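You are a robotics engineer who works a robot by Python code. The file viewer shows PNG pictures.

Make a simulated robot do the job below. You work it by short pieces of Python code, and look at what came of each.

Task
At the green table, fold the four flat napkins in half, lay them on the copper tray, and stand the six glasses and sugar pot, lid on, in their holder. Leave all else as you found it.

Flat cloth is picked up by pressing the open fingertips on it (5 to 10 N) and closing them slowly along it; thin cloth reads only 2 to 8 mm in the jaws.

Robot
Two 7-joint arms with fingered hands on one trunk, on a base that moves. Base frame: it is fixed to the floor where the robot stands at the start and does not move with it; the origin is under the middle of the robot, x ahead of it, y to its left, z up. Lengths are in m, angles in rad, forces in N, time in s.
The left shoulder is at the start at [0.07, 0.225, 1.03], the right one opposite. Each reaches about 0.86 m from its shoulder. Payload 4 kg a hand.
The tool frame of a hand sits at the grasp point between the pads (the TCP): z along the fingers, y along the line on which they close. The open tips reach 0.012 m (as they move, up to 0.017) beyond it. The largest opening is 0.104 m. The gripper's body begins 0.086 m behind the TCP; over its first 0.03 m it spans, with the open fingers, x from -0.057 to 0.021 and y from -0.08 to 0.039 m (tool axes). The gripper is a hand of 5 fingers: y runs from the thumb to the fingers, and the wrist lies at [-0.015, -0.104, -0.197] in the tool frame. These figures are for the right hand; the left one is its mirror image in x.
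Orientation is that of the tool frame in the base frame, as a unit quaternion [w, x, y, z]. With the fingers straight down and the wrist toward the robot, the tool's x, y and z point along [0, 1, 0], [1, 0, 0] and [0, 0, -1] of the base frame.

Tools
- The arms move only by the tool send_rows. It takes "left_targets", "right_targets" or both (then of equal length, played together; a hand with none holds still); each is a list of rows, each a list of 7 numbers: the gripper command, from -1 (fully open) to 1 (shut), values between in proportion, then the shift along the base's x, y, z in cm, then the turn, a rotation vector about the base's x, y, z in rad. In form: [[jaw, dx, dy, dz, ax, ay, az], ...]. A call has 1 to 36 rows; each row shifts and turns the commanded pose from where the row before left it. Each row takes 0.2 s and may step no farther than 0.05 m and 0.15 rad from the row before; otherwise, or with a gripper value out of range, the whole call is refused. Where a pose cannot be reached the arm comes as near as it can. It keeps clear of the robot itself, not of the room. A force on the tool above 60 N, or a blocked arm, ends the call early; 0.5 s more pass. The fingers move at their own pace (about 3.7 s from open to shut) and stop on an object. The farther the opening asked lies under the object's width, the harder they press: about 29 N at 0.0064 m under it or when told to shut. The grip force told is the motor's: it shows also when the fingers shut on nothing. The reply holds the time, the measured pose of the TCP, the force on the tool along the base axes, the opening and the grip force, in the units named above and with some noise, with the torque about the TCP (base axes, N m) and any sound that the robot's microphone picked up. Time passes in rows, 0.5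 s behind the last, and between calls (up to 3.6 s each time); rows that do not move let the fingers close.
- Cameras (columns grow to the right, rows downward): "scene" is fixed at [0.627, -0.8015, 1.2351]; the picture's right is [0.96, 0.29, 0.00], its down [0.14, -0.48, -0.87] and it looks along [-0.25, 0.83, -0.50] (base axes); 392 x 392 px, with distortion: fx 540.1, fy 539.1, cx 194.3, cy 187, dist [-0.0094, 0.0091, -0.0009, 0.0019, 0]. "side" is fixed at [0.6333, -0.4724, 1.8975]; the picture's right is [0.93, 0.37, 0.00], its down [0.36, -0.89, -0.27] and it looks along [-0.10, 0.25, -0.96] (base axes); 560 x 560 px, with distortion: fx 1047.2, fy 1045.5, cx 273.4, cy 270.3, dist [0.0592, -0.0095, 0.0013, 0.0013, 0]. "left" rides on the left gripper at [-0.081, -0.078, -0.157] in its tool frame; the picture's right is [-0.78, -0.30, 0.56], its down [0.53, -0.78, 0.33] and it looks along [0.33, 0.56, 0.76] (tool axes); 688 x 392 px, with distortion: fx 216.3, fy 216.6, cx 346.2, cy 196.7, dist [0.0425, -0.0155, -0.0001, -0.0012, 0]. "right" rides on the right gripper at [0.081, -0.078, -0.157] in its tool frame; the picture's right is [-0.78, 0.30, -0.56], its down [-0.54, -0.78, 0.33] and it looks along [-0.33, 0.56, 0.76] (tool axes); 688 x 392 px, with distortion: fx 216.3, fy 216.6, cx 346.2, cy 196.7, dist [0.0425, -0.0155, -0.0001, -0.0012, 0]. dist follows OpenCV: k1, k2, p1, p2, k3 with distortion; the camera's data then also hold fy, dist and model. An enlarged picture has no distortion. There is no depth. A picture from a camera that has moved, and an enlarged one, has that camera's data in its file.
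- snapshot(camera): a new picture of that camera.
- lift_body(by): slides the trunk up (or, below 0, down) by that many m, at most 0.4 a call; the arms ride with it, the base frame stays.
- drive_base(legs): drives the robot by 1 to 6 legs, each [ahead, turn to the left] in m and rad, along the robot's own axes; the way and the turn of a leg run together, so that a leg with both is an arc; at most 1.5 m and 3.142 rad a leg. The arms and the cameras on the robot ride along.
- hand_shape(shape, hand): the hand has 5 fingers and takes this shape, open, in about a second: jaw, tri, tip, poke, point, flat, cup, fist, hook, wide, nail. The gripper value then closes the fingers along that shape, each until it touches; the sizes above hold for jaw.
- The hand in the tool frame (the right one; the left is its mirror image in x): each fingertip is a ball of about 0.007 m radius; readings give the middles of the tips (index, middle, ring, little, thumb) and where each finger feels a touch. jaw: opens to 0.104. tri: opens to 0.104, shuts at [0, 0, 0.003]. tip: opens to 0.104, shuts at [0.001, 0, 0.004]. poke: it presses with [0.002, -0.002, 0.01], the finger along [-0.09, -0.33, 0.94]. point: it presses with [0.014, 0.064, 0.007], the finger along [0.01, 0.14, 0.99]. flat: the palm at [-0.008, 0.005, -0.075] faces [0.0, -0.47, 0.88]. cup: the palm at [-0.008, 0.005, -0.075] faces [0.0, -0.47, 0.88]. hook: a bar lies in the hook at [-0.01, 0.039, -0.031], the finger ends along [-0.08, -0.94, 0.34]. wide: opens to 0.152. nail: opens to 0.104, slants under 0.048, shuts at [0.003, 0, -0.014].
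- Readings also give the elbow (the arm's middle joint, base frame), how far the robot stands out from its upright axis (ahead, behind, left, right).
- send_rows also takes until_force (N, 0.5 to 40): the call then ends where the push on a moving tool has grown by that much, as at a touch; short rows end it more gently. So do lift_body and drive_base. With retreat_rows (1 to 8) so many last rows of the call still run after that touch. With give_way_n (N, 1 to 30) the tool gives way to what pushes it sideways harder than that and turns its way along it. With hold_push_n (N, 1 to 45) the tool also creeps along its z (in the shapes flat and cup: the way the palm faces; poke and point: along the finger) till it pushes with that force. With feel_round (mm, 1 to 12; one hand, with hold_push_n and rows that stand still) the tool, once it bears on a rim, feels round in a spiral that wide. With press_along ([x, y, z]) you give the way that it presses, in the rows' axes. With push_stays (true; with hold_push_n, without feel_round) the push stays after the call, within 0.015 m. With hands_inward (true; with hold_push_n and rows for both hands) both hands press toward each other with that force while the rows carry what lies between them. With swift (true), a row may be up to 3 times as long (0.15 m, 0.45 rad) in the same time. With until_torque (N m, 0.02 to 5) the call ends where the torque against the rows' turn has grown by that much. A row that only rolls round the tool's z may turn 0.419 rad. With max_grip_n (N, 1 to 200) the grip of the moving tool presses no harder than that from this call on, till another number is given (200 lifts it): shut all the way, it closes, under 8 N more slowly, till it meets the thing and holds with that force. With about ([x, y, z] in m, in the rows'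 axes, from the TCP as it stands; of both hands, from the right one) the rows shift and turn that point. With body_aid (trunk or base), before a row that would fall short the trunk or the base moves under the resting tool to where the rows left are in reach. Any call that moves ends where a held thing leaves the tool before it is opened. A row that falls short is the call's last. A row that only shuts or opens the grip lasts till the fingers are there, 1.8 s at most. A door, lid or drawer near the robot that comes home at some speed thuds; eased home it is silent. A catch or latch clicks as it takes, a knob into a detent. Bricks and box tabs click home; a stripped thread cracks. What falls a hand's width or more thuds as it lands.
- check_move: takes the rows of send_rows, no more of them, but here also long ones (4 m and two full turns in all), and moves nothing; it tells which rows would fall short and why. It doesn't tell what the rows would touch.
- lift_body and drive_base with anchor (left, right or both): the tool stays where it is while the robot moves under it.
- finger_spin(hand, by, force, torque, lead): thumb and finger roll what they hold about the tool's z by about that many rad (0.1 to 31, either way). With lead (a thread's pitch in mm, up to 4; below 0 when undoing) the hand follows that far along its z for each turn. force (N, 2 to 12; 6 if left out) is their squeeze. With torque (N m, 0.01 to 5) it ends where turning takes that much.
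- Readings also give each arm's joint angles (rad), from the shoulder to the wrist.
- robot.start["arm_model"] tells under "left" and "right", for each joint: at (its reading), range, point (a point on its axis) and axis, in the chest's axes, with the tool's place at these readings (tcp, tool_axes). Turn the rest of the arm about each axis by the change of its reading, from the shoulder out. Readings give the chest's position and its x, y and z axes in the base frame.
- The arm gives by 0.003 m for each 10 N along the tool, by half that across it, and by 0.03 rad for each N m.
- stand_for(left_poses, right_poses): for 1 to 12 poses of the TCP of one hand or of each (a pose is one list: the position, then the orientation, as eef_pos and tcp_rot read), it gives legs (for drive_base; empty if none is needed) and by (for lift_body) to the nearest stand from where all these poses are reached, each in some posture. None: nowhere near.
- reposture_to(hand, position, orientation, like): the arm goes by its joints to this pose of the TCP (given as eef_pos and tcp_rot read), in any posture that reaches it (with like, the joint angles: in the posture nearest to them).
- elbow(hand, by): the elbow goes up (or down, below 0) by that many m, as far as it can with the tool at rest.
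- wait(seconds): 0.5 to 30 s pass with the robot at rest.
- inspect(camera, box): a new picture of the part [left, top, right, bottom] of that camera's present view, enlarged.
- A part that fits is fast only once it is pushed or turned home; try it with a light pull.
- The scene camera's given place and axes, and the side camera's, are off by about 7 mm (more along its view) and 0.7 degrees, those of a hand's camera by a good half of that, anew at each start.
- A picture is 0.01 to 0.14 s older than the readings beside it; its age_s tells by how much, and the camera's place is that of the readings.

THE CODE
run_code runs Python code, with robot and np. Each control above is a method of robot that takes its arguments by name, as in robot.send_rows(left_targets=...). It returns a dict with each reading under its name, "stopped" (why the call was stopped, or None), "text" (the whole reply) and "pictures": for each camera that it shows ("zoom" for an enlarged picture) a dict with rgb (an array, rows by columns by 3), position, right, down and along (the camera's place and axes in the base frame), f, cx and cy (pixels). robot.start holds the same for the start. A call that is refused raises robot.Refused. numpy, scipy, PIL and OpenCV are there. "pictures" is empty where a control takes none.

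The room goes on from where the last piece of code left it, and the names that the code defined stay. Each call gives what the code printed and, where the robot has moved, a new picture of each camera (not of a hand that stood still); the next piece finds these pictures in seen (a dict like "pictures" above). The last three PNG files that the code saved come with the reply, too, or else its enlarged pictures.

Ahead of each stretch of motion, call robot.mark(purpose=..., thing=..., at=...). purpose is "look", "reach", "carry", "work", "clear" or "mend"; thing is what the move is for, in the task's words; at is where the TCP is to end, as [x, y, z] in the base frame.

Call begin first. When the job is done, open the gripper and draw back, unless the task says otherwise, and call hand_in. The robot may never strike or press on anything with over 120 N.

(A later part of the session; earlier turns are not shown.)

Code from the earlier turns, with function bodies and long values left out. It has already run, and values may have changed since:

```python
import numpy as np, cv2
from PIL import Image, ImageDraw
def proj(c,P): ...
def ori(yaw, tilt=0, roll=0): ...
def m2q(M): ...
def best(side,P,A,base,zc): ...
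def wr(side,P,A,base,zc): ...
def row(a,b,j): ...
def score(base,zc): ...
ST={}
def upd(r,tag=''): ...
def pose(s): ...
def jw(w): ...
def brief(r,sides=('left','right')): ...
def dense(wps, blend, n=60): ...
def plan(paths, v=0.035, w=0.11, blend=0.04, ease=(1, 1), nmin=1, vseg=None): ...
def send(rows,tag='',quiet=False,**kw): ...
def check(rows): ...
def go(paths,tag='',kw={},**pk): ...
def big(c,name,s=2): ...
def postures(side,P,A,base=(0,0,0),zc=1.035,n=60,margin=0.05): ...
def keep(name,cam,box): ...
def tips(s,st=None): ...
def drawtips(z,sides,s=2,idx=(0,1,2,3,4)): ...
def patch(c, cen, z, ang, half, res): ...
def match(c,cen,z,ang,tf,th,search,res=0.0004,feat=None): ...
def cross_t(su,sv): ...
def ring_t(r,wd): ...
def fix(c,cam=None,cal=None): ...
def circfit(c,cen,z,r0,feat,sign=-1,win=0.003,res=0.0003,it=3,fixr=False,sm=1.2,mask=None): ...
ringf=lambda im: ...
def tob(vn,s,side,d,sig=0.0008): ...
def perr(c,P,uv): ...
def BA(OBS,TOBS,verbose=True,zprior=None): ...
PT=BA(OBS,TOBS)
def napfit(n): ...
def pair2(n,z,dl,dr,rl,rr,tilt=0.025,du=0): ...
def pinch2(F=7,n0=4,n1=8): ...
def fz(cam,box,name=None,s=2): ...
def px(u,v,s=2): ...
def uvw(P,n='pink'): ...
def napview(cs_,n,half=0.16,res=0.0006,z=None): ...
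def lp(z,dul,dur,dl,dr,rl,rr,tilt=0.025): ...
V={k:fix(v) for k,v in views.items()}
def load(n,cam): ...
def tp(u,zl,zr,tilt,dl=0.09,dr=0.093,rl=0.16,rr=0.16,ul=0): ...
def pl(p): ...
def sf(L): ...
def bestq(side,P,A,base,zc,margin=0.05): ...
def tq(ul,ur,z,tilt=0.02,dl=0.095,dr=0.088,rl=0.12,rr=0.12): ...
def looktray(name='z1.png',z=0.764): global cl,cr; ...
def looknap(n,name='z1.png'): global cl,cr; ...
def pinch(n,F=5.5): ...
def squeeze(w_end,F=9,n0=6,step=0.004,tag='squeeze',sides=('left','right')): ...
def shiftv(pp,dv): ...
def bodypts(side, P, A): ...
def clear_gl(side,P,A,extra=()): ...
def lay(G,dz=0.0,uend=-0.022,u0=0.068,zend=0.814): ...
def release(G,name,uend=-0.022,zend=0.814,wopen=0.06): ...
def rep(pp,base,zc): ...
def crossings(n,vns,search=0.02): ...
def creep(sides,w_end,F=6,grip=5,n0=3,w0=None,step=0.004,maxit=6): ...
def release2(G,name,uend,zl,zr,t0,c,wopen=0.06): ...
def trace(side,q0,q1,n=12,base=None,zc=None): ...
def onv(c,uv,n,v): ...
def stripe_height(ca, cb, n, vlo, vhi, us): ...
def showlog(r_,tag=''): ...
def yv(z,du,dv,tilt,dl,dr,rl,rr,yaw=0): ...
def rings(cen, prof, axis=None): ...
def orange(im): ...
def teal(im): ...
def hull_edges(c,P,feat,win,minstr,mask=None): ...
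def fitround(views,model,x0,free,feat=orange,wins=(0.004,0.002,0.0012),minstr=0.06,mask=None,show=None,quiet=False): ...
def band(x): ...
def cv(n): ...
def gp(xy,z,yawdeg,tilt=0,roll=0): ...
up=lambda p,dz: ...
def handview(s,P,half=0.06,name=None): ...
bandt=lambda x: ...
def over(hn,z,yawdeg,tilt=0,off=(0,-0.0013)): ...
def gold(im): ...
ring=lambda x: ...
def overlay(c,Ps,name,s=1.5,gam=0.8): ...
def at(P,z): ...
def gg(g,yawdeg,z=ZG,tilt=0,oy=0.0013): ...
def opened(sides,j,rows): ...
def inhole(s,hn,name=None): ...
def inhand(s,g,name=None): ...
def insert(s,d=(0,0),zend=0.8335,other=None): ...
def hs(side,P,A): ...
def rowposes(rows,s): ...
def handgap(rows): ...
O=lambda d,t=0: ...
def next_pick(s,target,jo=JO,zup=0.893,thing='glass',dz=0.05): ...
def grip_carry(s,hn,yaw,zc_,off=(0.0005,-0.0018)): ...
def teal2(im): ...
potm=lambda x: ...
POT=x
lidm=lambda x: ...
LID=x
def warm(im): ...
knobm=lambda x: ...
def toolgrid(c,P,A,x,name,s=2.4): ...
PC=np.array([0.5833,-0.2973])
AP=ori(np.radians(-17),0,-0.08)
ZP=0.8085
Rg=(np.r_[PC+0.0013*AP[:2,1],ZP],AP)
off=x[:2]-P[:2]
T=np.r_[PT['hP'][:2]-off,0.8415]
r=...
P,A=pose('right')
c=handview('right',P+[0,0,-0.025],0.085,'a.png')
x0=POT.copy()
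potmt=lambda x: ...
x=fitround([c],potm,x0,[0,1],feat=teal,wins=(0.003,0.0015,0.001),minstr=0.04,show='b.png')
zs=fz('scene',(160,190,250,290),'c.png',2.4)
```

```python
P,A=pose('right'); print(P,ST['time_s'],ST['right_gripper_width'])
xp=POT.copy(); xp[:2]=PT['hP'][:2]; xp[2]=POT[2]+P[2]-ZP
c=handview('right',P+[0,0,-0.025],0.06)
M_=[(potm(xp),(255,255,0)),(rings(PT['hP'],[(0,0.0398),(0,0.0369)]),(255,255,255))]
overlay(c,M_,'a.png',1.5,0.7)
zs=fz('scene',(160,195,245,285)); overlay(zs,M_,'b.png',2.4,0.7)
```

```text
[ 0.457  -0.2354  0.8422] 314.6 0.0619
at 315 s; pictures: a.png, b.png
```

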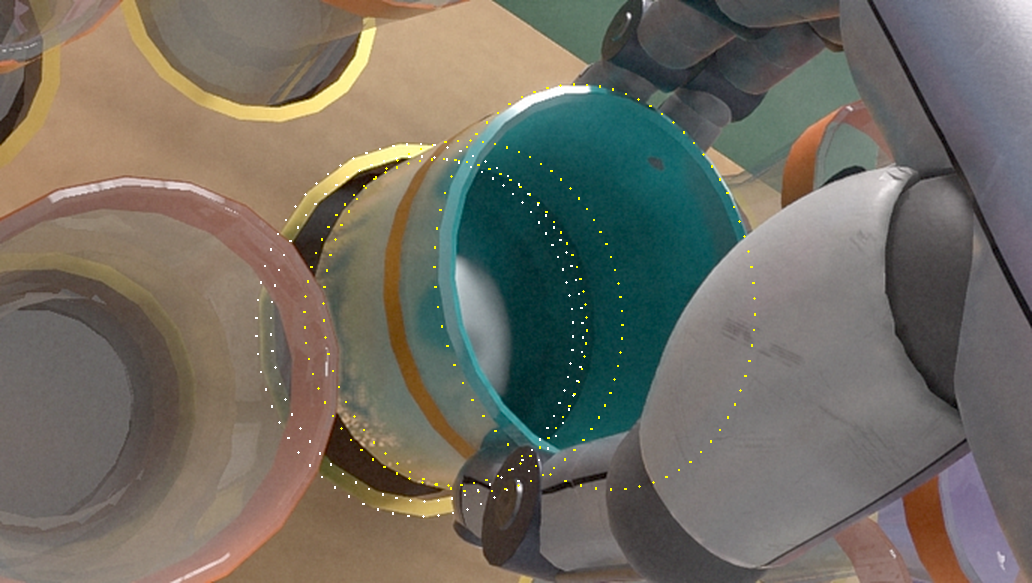

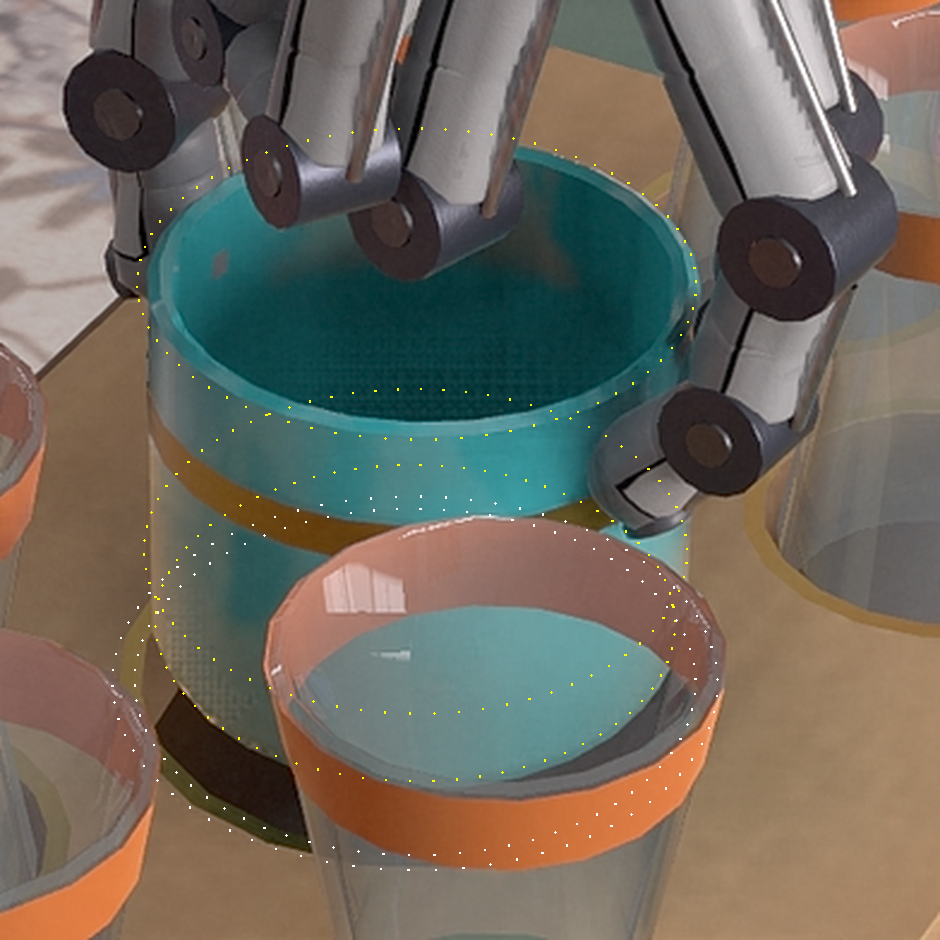

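```python
robot.mark(purpose='carry',thing='sugar pot',at=[float(v) for v in at(P,0.819)])
rows=plan({'right':[(at(P,0.8155),A,1)]},v=0.0045,ease=(0,0))
r=send(rows,'insert',until_force=5); showlog(r)
P,A=pose('right'); c=handview('right',P+[0,0,-0.02],0.085,'a.png')
zs=fz('scene',(150,190,260,310),'b.png',2.4)
```

```text
t 316.6 stopped: stopped in row 6 (right hand): the force on the tool changed by as much as was asked; the commanded pose now lies on the row's line, as far along as the tool got
  right [0.4573, -0.2352, 0.8182] [0.024, 0.804, 0.594, -0.034] F [-1.0, 0.0, 1.5] w 0.0619 g 13.1
  > right_touch: [[0.0067, 0.0322, 0.004], [-0.0082, 0.0324, 0.0041], -, -, [-0.0016, -0.0354, 0.0026]]
  > right joints allow a turn about the tool's z of: [1.571, -4.189]
  > robot x, y, heading: [0.153, 0.0715, -0.572]
  > stops so far: 1
  > stopped in row 6 (right hand): the force on the tool changed by as much as was asked; the commanded pose now lies on the row's line, as far along as the tool got
   l w 0.0619 g 0.1 Fz -2.5 tilt 0.001 roll 0.004 z [161.5 161.3 220.4 228.2 161.7] y [ 38.6  38.1  -6.6  -8.4 -39.2] touch []
   r w 0.0619 g 13.1 Fz 1.5 tilt -0.002 roll -0.083 z [ 53.5  55.3 125.9 132.   56.1] y [ 36.9  36.6  -4.1  -4.3 -39.7] touch [0, 1, 4]
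at 317 s; pictures: scene, right, side, a.png, b.png
```

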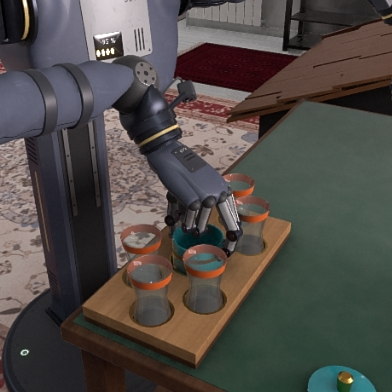

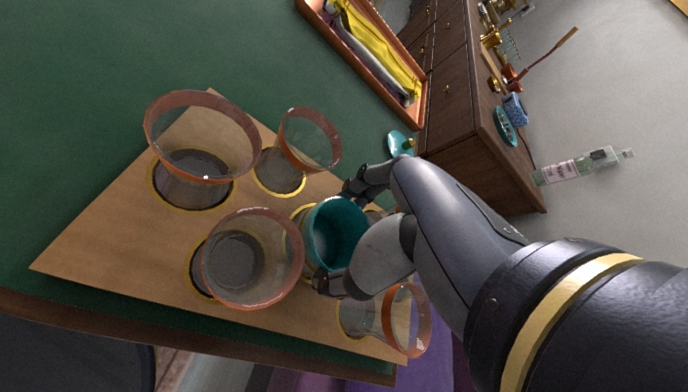

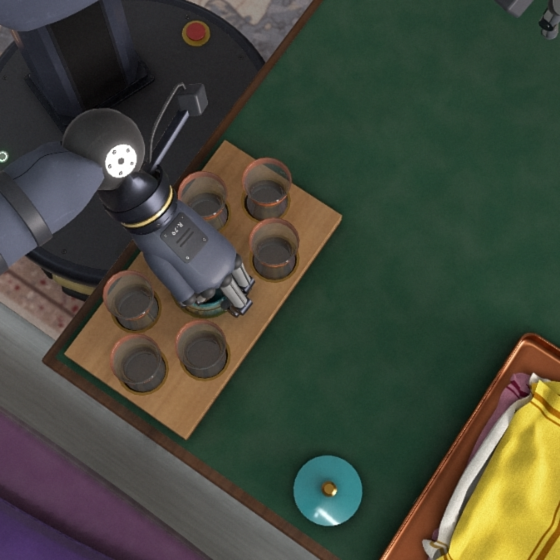

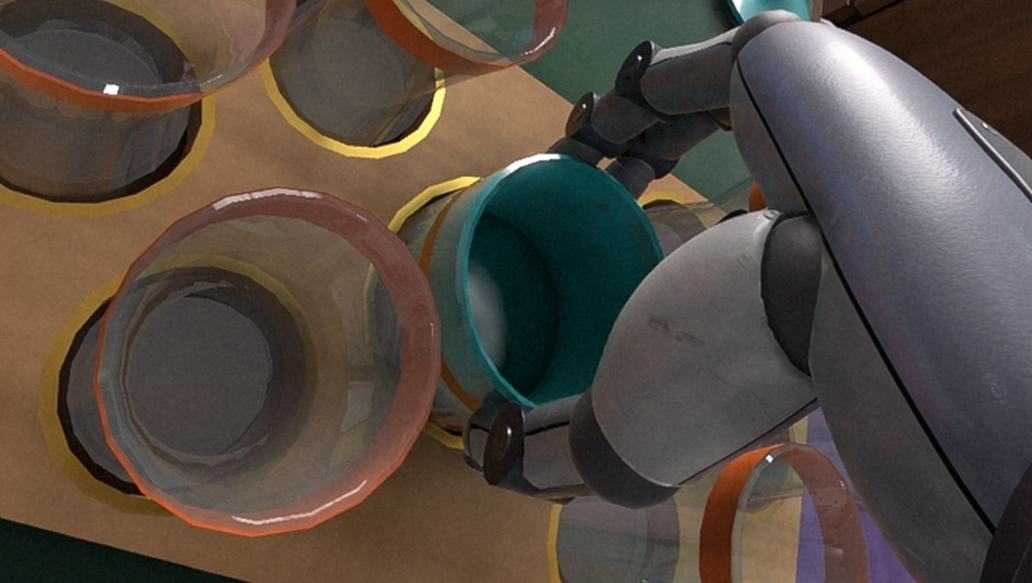

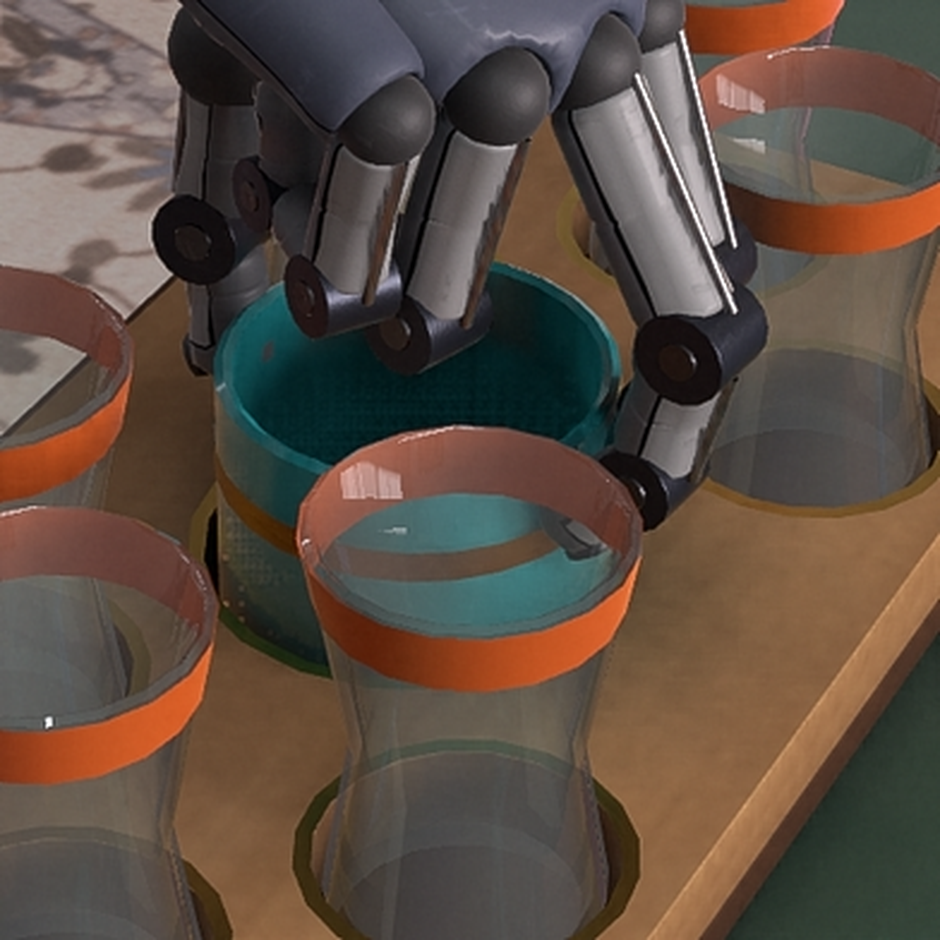

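```python
P,A=pose('right'); JP=jw(0.078); JK=jw(0.03)
KC=np.array([0.6606,-0.3918]); AK=ori(np.radians(-17)); Rg=(np.r_[KC+0.001*AK[:2,1],0.7898],AK)
robot.mark(purpose='clear',thing='sugar pot',at=[float(v) for v in at(P,0.893)])
r=send({'right_targets':[[JP,0,0,0,0,0,0]]},'open',quiet=True); showlog(r); assert r['right_gripper_width']>0.073
robot.mark(purpose='reach',thing='lid',at=[float(v) for v in Rg[0]])
mid=np.array([0.575,-0.326,0.885])
r=go({'right':[(at(P,0.895),A,JP),(mid,AK,jw(0.05)),up(Rg,0.04)+(JK,),Rg+(JK,)]},'reach_lid',vseg=[0.018,0.03,0.028,0.011],blend=[0,0.018,0.04,0.018,0])
print(r['right_joint angles'],r['right_elbow']); print(tips('right'))
P,A=pose('right'); c=handview('right',np.r_[KC,0.78],0.055,'a.png')
x=fitround([c],lidm,LID,[0,1],feat=teal,wins=(0.003,0.0015,0.001),show='b.png'); print(x[:3],np.round((np.r_[x[:2],0.786]-P)@A*1000,1))
V['sd_set']=fz('side',(90,140,320,410),'c.png',1.7); V['sc_set']=fz('scene',(110,165,285,335))
```

```text
l w 0.0619 g 0.1 Fz -2.6 tilt 0.001 roll 0.004 z [161.6 161.4 220.5 228.3 161.8] y [ 38.6  38.1  -6.6  -8.4 -39.2] touch []
   r w 0.0778 g 0.1 Fz 0.9 tilt -0.002 roll -0.083 z [ 52.8  55.2 117.1 124.3  55. ] y [ 46.4  46.6  -6.4  -6.8 -47.1] touch []
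t 322.4 stopped: None
  right [0.6617, -0.3923, 0.7897] [0.0, 0.803, 0.596, 0.0] F [-1.0, 0.4, 0.1] w 0.0298 g 0.0
  > right joints allow a turn about the tool's z of: [1.745, -1.222]
  > robot x, y, heading: [0.153, 0.0715, -0.572]
  > stops so far: 1
  err right [ 0.1 -0.2 -0.1] [0.    0.    0.003]
[1.412, 0.517, -1.613, 1.342, 1.042, -0.899, 0.738] [0.256, -0.438, 1.03]
[[ 0.6845 -0.3909  0.7853]
 [ 0.6808 -0.407   0.7852]
 [ 0.6472 -0.4139  0.8456]
 [ 0.6442 -0.4249  0.8519]
 [ 0.6399 -0.3855  0.7858]]
   pts/inl [(48, 40)]
[ 0.6603 -0.3926  0.7703] [-0.7 -1.3  3.7]
at 322 s; pictures: scene, right, side, a.png, b.png, c.png
```

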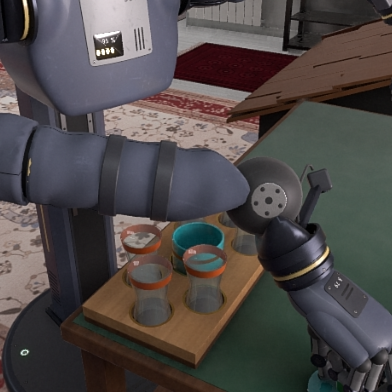

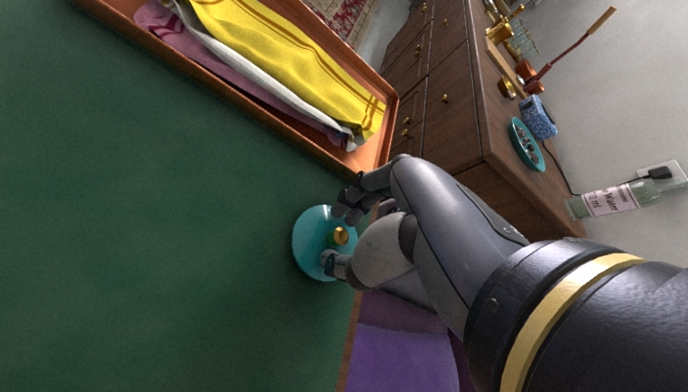

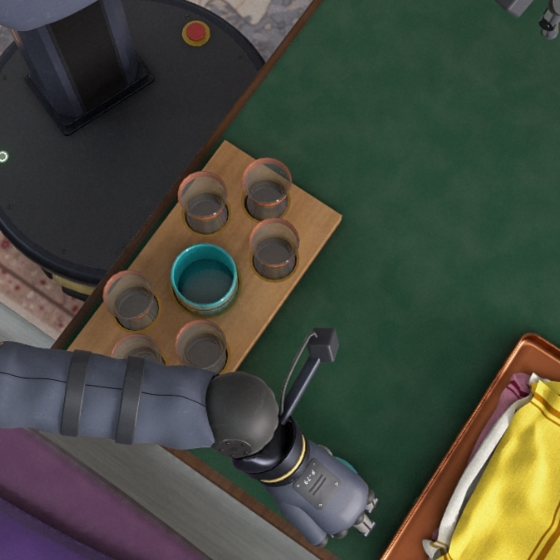

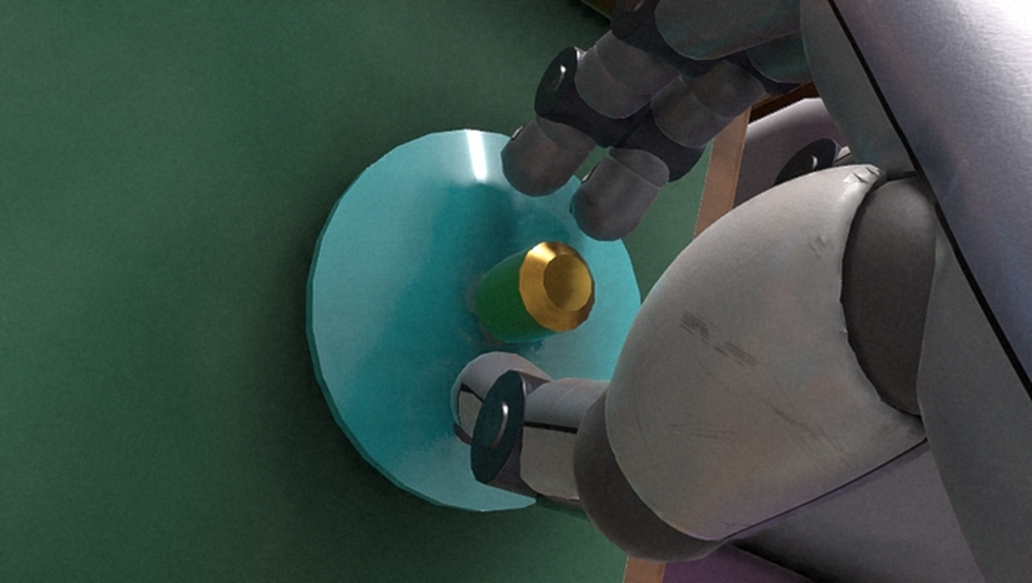

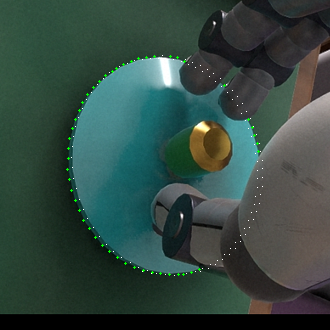

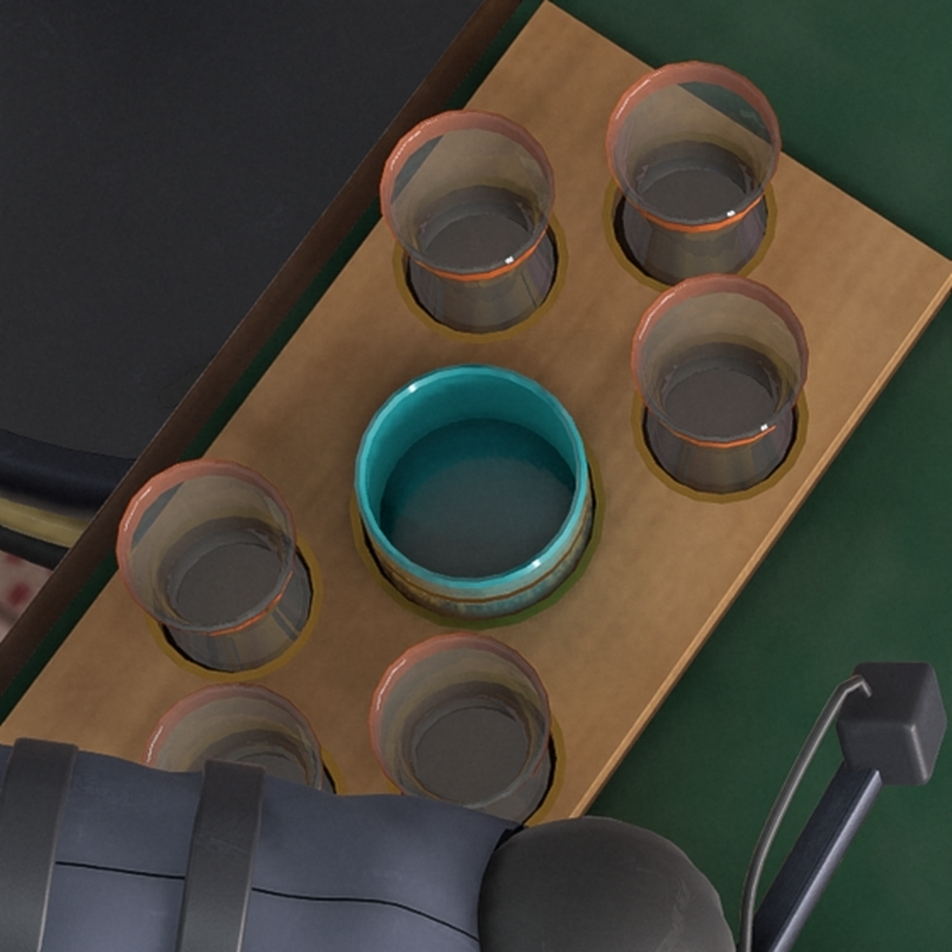

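```python
x=fitround([V['sd_set'],V['sc_set']],ring,[PT['hP'][0],PT['hP'][1],0.8245,0.0348],[0,1,2,3],feat=teal,wins=(0.0025,0.0012),minstr=0.15,show='b.png'); print('pot rim',x,(x[:2]-PT['hP'][:2])*1000); RIM=x
h=fitround([V['sd_set']],ring,[PT['hP'][0],PT['hP'][1],0.7854,0.0398],[0,1],feat=gold,wins=(0.002,0.0012)); print('hole',None if h is None else (h[:2]-PT['hP'][:2])*1000)
r=send({'right_targets':[[1,0,0,0,0,0,0]]},'grip',max_grip_n=12); showlog(r); print(r['right_fingertips'])
P,A=pose('right'); c=handview('right',np.r_[KC,0.78],0.055,'a.png')
lidt=lambda x:rings(x[:3],[(0,x[3]),(-x[4],x[3])],axis=x[5:7])
x=fitround([c],lidm,LID,[0,1],feat=teal,wins=(0.003,0.0015,0.001),show='c.png'); print(x[:3],np.round((np.r_[x[:2],0.786]-P)@A*1000,1))
```

```text
pts/inl [(68, 68), (53, 45)]
pot rim [ 0.457  -0.2353  0.8243  0.035 ] [1.036  0.1181]
   pts/inl [(43, 42)]
hole [0.1218 0.8179]
t 324.3 stopped: None
  right [0.6617, -0.3923, 0.7897] [0.0, 0.804, 0.595, 0.0] F [-1.0, 0.7, 0.2] w 0.0079 g 8.5
  > left_mean force: [-0.04, 0.55, -2.43]
  > right_mean force: [-1.0, 0.49, 0.21]
  > right_touch: [[0.005, 0.0029, 0.0038], [-0.0066, 0.0028, 0.0034], -, -, [-0.0001, -0.0097, 0.0028]]
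  > right joints allow a turn about the tool's z of: [1.745, -1.222]
  > robot x, y, heading: [0.153, 0.0715, -0.572]
  > stops so far: 1
   l w 0.0619 g 0.1 Fz -2.4 tilt 0.001 roll 0.004 z [161.6 161.4 220.5 228.3 161.8] y [ 38.6  38.1  -6.6  -8.4 -39.2] touch []
   r w 0.0079 g 8.5 Fz 0.2 tilt 0.000 roll 0.000 z [26.  26.4 91.2 97.2 26.9] y [  6.7   8.2  -6.8  -8.  -16.3] touch [0, 1, 4]
[[0.0088, 0.0067, 0.004], [-0.0095, 0.0082, 0.0036], [-0.0246, -0.0068, -0.0612], [-0.037, -0.008, -0.0672], [-0.0003, -0.0163, 0.0031]]
   pts/inl [(46, 40)]
[ 0.6598 -0.3924  0.7703] [-0.7 -1.8  3.7]
at 324 s; pictures: scene, right, side, b.png, a.png, c.png
```

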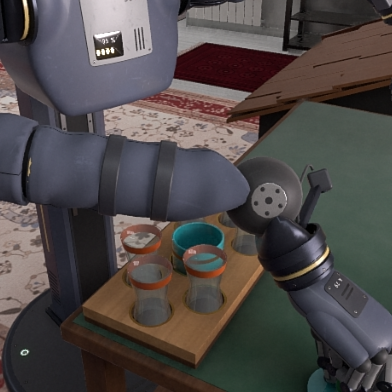

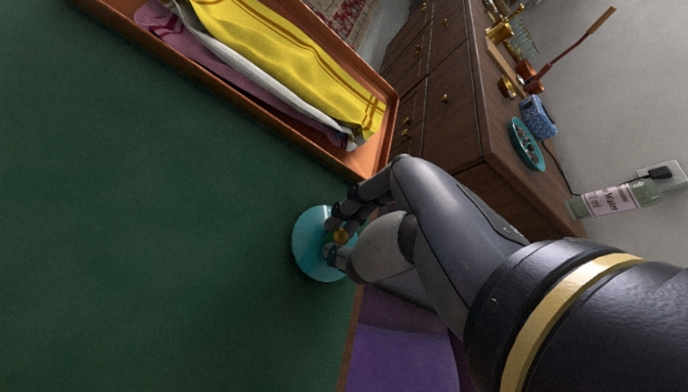

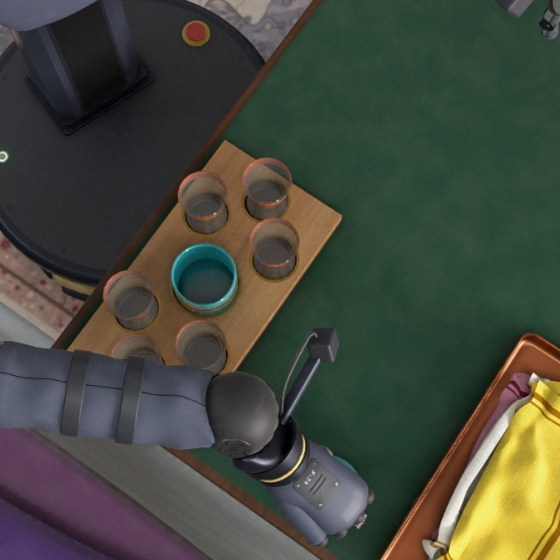

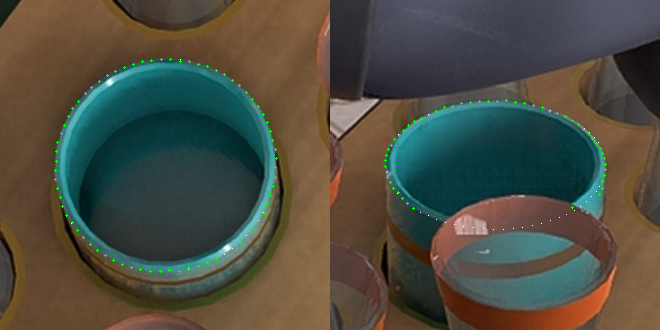

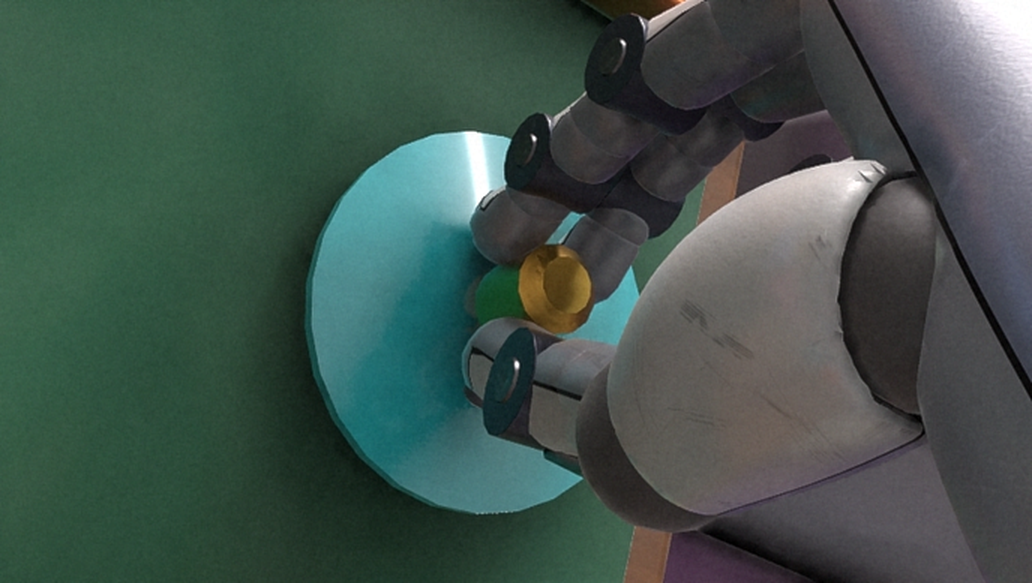

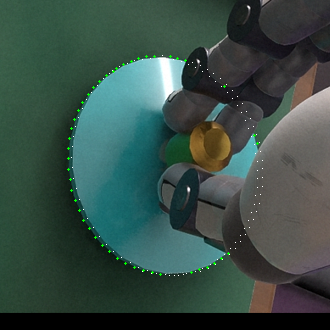

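```python
P,A=pose('right'); off=x[:2]-P[:2]; PCH=np.array([0.4568,-0.2359]); T=np.r_[PCH-off,0.8595]
robot.mark(purpose='carry',thing='lid',at=[float(v) for v in at(T,0.847)])
r=go({'right':[(P+[-0.004,0.003,0.05],A,1),(np.array([0.575,-0.325,0.902]),A,1),(at(T,0.902),A,1),(T,A,1)]},'carry_lid',vseg=[0.02,0.028,0.026,0.011],blend=[0,0.02,0.035,0.016,0])
print(r['right_joint angles'],r['right_elbow']); showlog(r)
P,A=pose('right'); c=handview('right',P+[0,0,-0.025],0.06)
x0=np.r_[P[:2]+off,P[2]-0.0194,LID[3],LID[4],0,0]
M_=[(lidt(x0),(255,255,0)),(rings(np.r_[PCH,0.8243],[(0,0.035)]),(255,0,255))]
overlay(c,M_,'a.png',1.5,0.8)
zs=fz('scene',(160,195,245,275)); overlay(zs,M_,'b.png',2.4,0.8)
```

```text
t 328.3 stopped: None
  right [0.4584, -0.2363, 0.8587] [0.0, 0.804, 0.595, 0.0] F [-0.8, 0.6, 0.9] w 0.0077 g 11.8
  > right_touch: [[0.0053, 0.0031, 0.0031], [-0.0071, 0.0042, 0.0032], -, -, [0.0, -0.0096, 0.0028]]
  > right joints allow a turn about the tool's z of: [1.571, -4.189]
  > robot x, y, heading: [0.153, 0.0715, -0.572]
  > stops so far: 1
  err right [-0.3 -0.5 -0.8] [0. 0. 0.]
[1.527, 0.789, -1.628, 2.386, 0.852, -1.393, 1.396] [0.177, -0.475, 1.065]
   l w 0.0619 g 0.0 Fz -2.4 tilt 0.001 roll 0.004 z [161.6 161.4 220.5 228.3 161.8] y [ 38.6  38.1  -6.6  -8.4 -39.2] touch []
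   r w 0.0077 g 11.8 Fz 0.9 tilt 0.000 roll 0.000 z [ 95.1  96.1 165.4 169.7  96. ] y [  6.1   7.8  -3.8  -5.5 -15.7] touch [0, 1, 4]
at 328 s; pictures: scene, right, side, a.png, b.png
```

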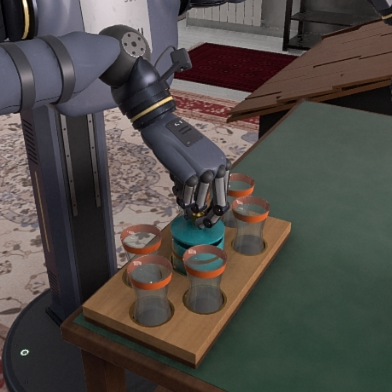

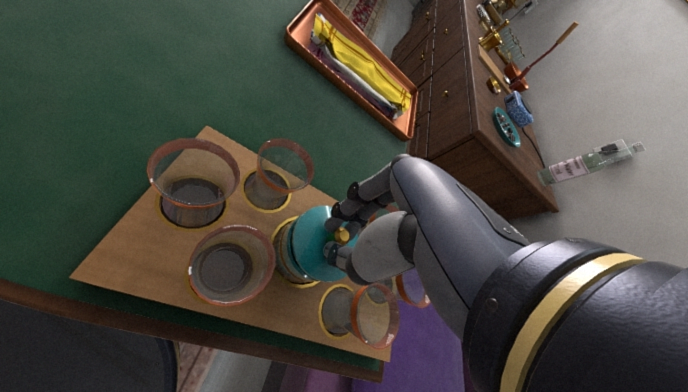

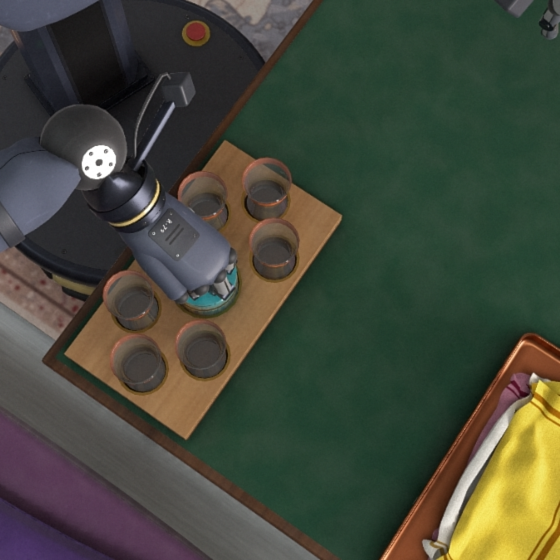

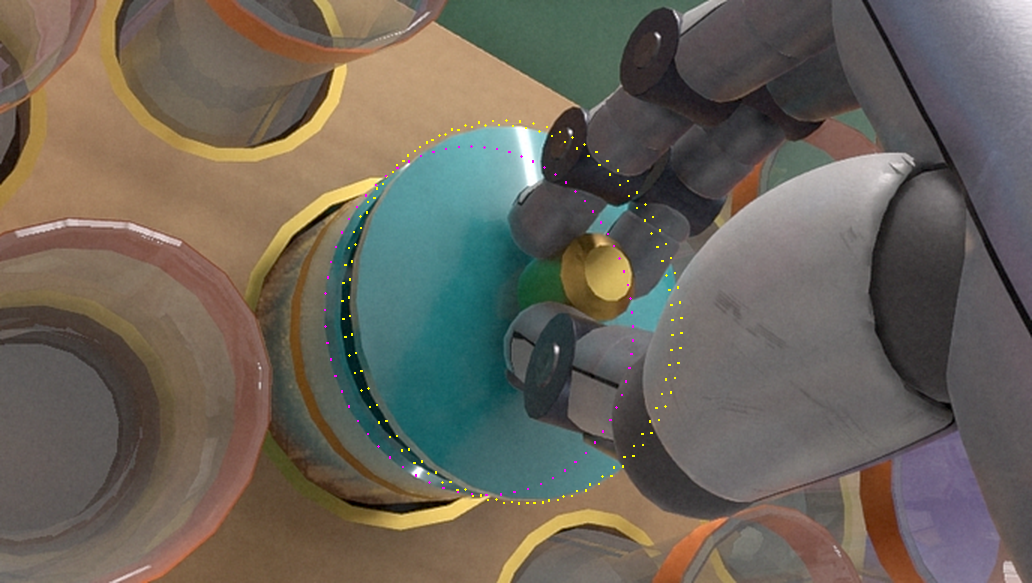

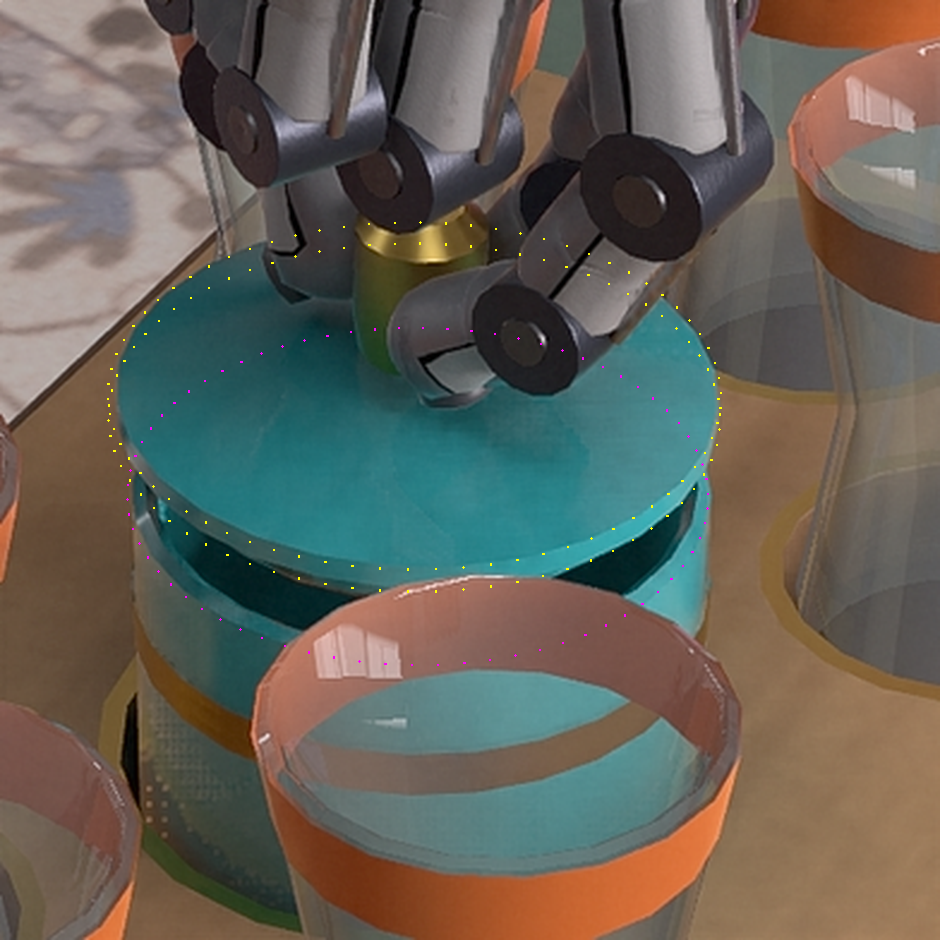

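```python
robot.mark(purpose='carry',thing='lid',at=[float(v) for v in at(P,0.847)])
T=P+[0.0002,0.0004,0]
rows=plan({'right':[(at(T,0.856),A,1),(at(T,0.8435),A,1)]},v=0.003,blend=0.001,ease=(0,0))
r=send(rows,'lid_on',until_force=6); showlog(r)
P,A=pose('right'); c=handview('right',P+[0,0,-0.025],0.06)
x0=np.r_[PCH,0.8243+0.003,LID[3],0.003,0,0]
M_=[(lidt(x0),(255,255,0))]
overlay(c,M_,'a.png',1.5,0.8)
zs=fz('scene',(160,200,245,280)); overlay(zs,M_,'b.png',2.4,0.8)
zs2=fz('scene',(166,225,196,255),'c.png',2)
```

```text
t 330.0 stopped: None
  right [0.4586, -0.2353, 0.8463] [0.001, 0.803, 0.596, 0.001] F [0.0, 0.4, 6.5] w 0.0072 g 12.1
  > right_touch: [[0.0047, 0.0027, 0.003], [-0.0055, 0.0034, 0.0042], -, -, [0.0006, -0.0099, 0.0032]]
  > right joints allow a turn about the tool's z of: [1.571, -4.189]
  > robot x, y, heading: [0.153, 0.0715, -0.572]
  > stops so far: 1
   l w 0.0619 g 0.0 Fz -2.5 tilt 0.004 roll 0.004 z [161.9 161.7 220.7 228.5 161.9] y [ 38.6  38.1  -6.6  -8.4 -39.2] touch []
   r w 0.0072 g 12.1 Fz 6.5 tilt 0.003 roll 0.000 z [ 83.4  81.8 153.  157.3  83.4] y [  6.1   7.7  -3.8  -5.5 -15.7] touch [0, 1, 4]
at 330 s; pictures: scene, right, side, a.png, b.png, c.png
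```

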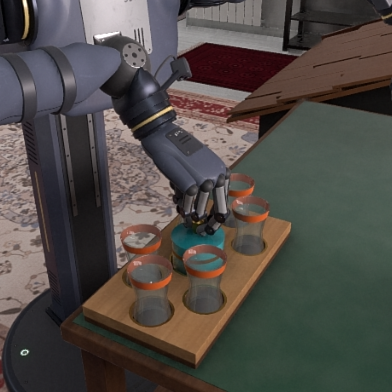

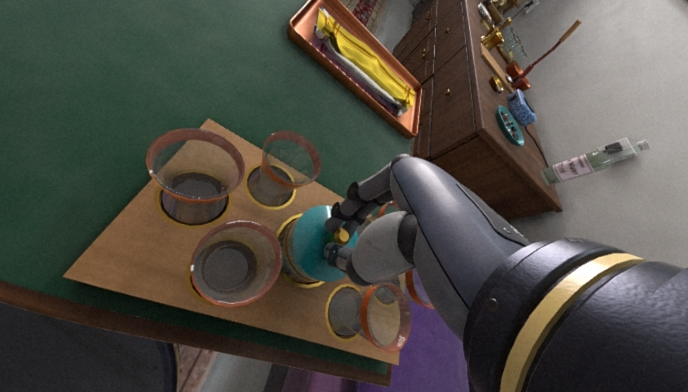

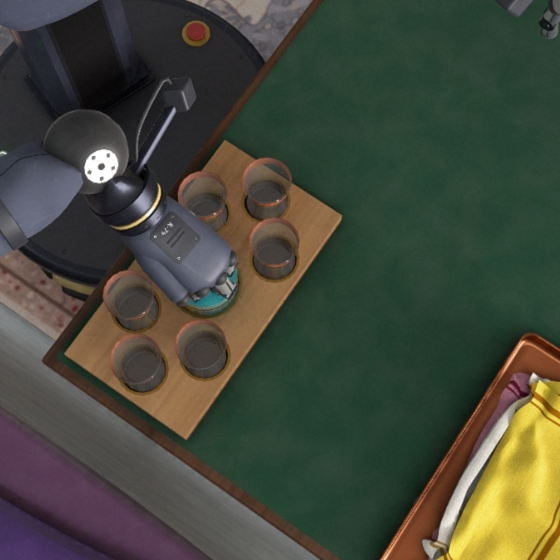

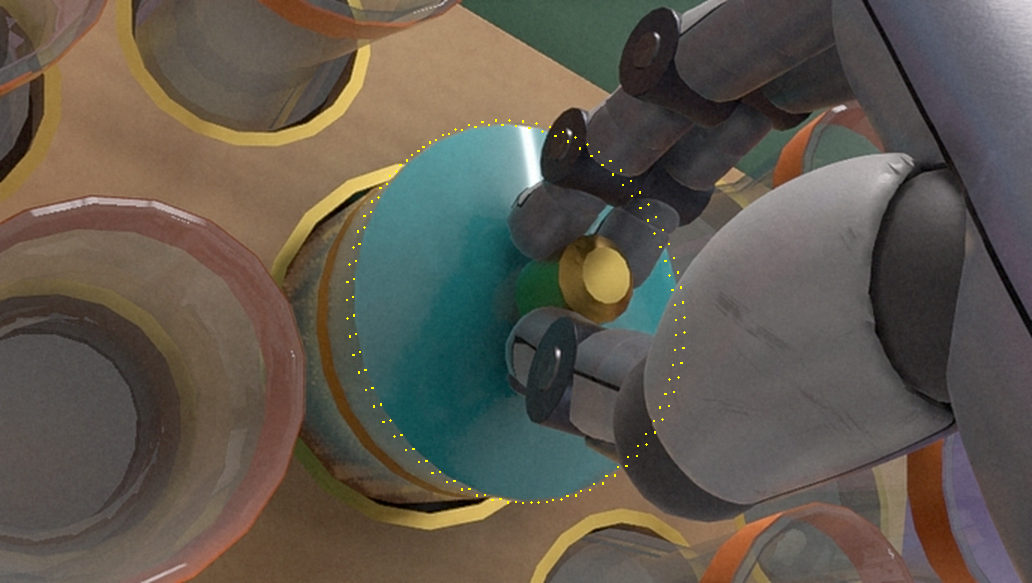

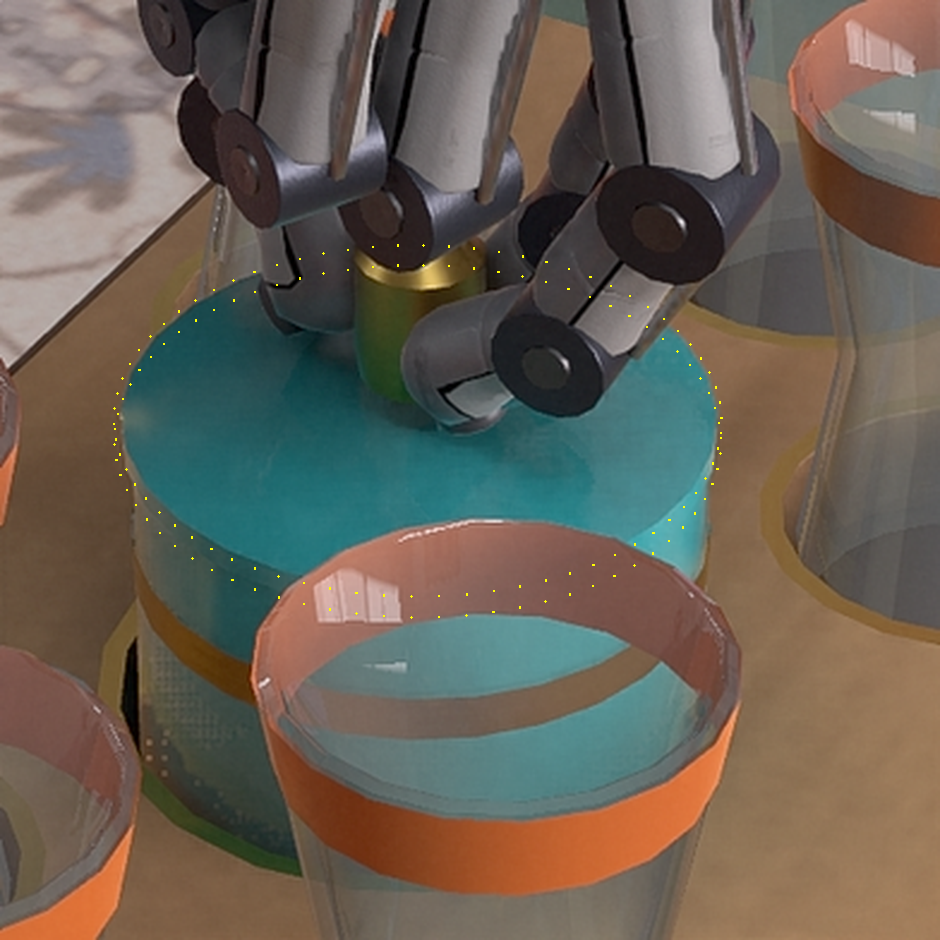

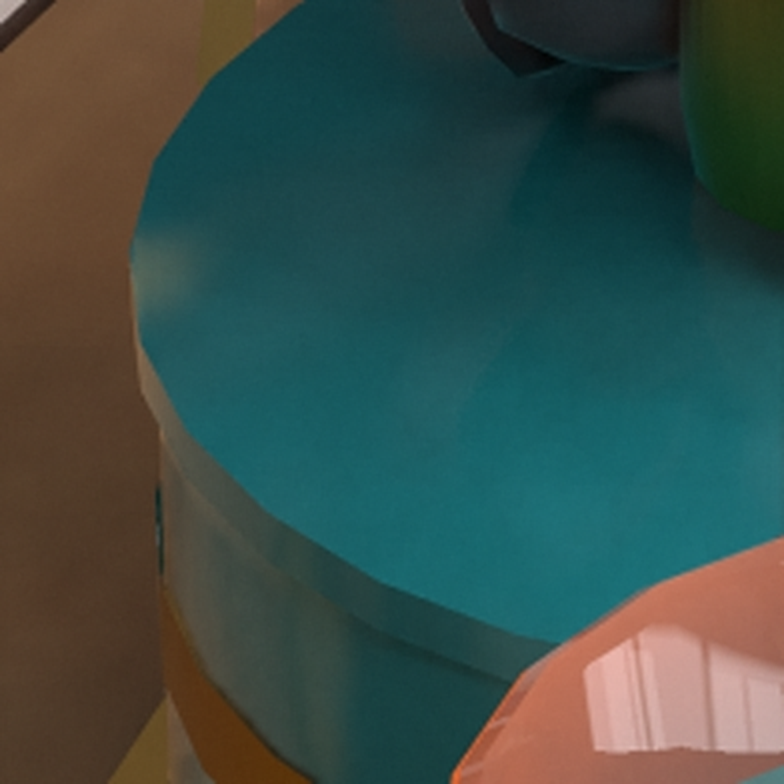

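```python
robot.mark(purpose='work',thing='lid',at=[float(v) for v in P])
r=send({'right_targets':[[1,0,0,0,0,0,0]]*6},'press',hold_push_n=42); showlog(r)
print(r['text'])
P,A=pose('right'); c=handview('right',P+[0,0,-0.025],0.06)
overlay(c,M_,'a.png',1.5,0.8)
zs=fz('scene',(160,200,245,280)); overlay(zs,M_,'b.png',2.4,0.8)
```

```text
t 331.4 stopped: None
  right [0.4602, -0.2338, 0.8442] [0.006, 0.803, 0.596, 0.007] F [-3.0, -1.3, 40.6] w 0.0098 g 12.1
  > left_mean force: [0.56, 1.09, -2.23]
  > right_mean force: [-1.71, -0.95, 29.48]
  > right_touch: [[0.0038, 0.0035, 0.0078], [-0.0073, 0.0031, 0.0021], -, -, [-0.001, -0.0156, 0.007]]
  > right joints allow a turn about the tool's z of: [1.571, -4.189]
  > robot x, y, heading: [0.153, 0.0715, -0.572]
  > stops so far: 1
   l w 0.0619 g 0.1 Fz -2.2 tilt 0.004 roll 0.002 z [162.5 162.3 221.2 229.  162.5] y [ 38.6  38.1  -6.6  -8.4 -39.2] touch []
   r w 0.0098 g 12.1 Fz 40.6 tilt 0.018 roll 0.004 z [ 82.   82.6 150.7 154.9  82.2] y [  5.6   6.8  -3.8  -5.5 -16.5] touch [0, 1, 4]
time_s: 331.4
left_eef_pos: [0.7378, 0.1116, 0.926]
left_tcp_rot: [0.001, 0.723, 0.691, 0.002]
left_contact_force: [0.5, 1.2, -2.2]
left_mean force: [0.56, 1.09, -2.23]
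left_moment: [-0.05, -0.09, 0.0]
left_gripper_width: 0.0619
left_grip_force: 0.1
left_shape: tri
left_fingertips: [[-0.0088, 0.0386, 0.0039], [0.0102, 0.0381, 0.0042], [0.0249, -0.0066, -0.0549], [0.037, -0.0084, -0.0627], [0.0002, -0.0392, 0.0036]]
left_joint angles: [1.625, 1.326, -1.487, 2.222, 1.025, -1.567, 1.393]
left_elbow: [0.585, 0.434, 1.084]
right_eef_pos: [0.4602, -0.2338, 0.8442]
right_tcp_rot: [0.006, 0.803, 0.596, 0.007]
right_contact_force: [-3.0, -1.3, 40.6]
right_mean force: [-1.71, -0.95, 29.48]
right_moment: [0.02, 0.4, 0.07]
right_gripper_width: 0.0098
right_grip_force: 12.1
right_shape: tri
right_fingertips: [[0.0079, 0.0056, 0.0026], [-0.0107, 0.0068, 0.002], [-0.0246, -0.0038, -0.0664], [-0.0376, -0.0055, -0.0707], [-0.0018, -0.0165, 0.002]]
right_touch: [[0.0038, 0.0035, 0.0078], [-0.0073, 0.0031, 0.0021], -, -, [-0.001, -0.0156, 0.007]]
right_joint angles: [1.478, 0.784, -1.648, 2.375, 0.773, -1.374, 1.405]
right_elbow: [0.178, -0.474, 1.052]
right joints allow a turn about the tool's z of: [1.571, -4.189]
trunk travel left (down, up): [-0.572, 0.368]
robot x, y, heading: [0.153, 0.0715, -0.572]
stands out: [0.53, 0.27, 0.61, 0.51]
chest position: [0.1487, 0.0725, 1.0816]
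chest axes: [[0.8413, -0.5406, 0.0034], [0.5406, 0.8413, -0.0005], [-0.0026, 0.0023, 1.0]]
stops so far: 1
at 331 s; pictures: scene, side, a.png, b.png
```

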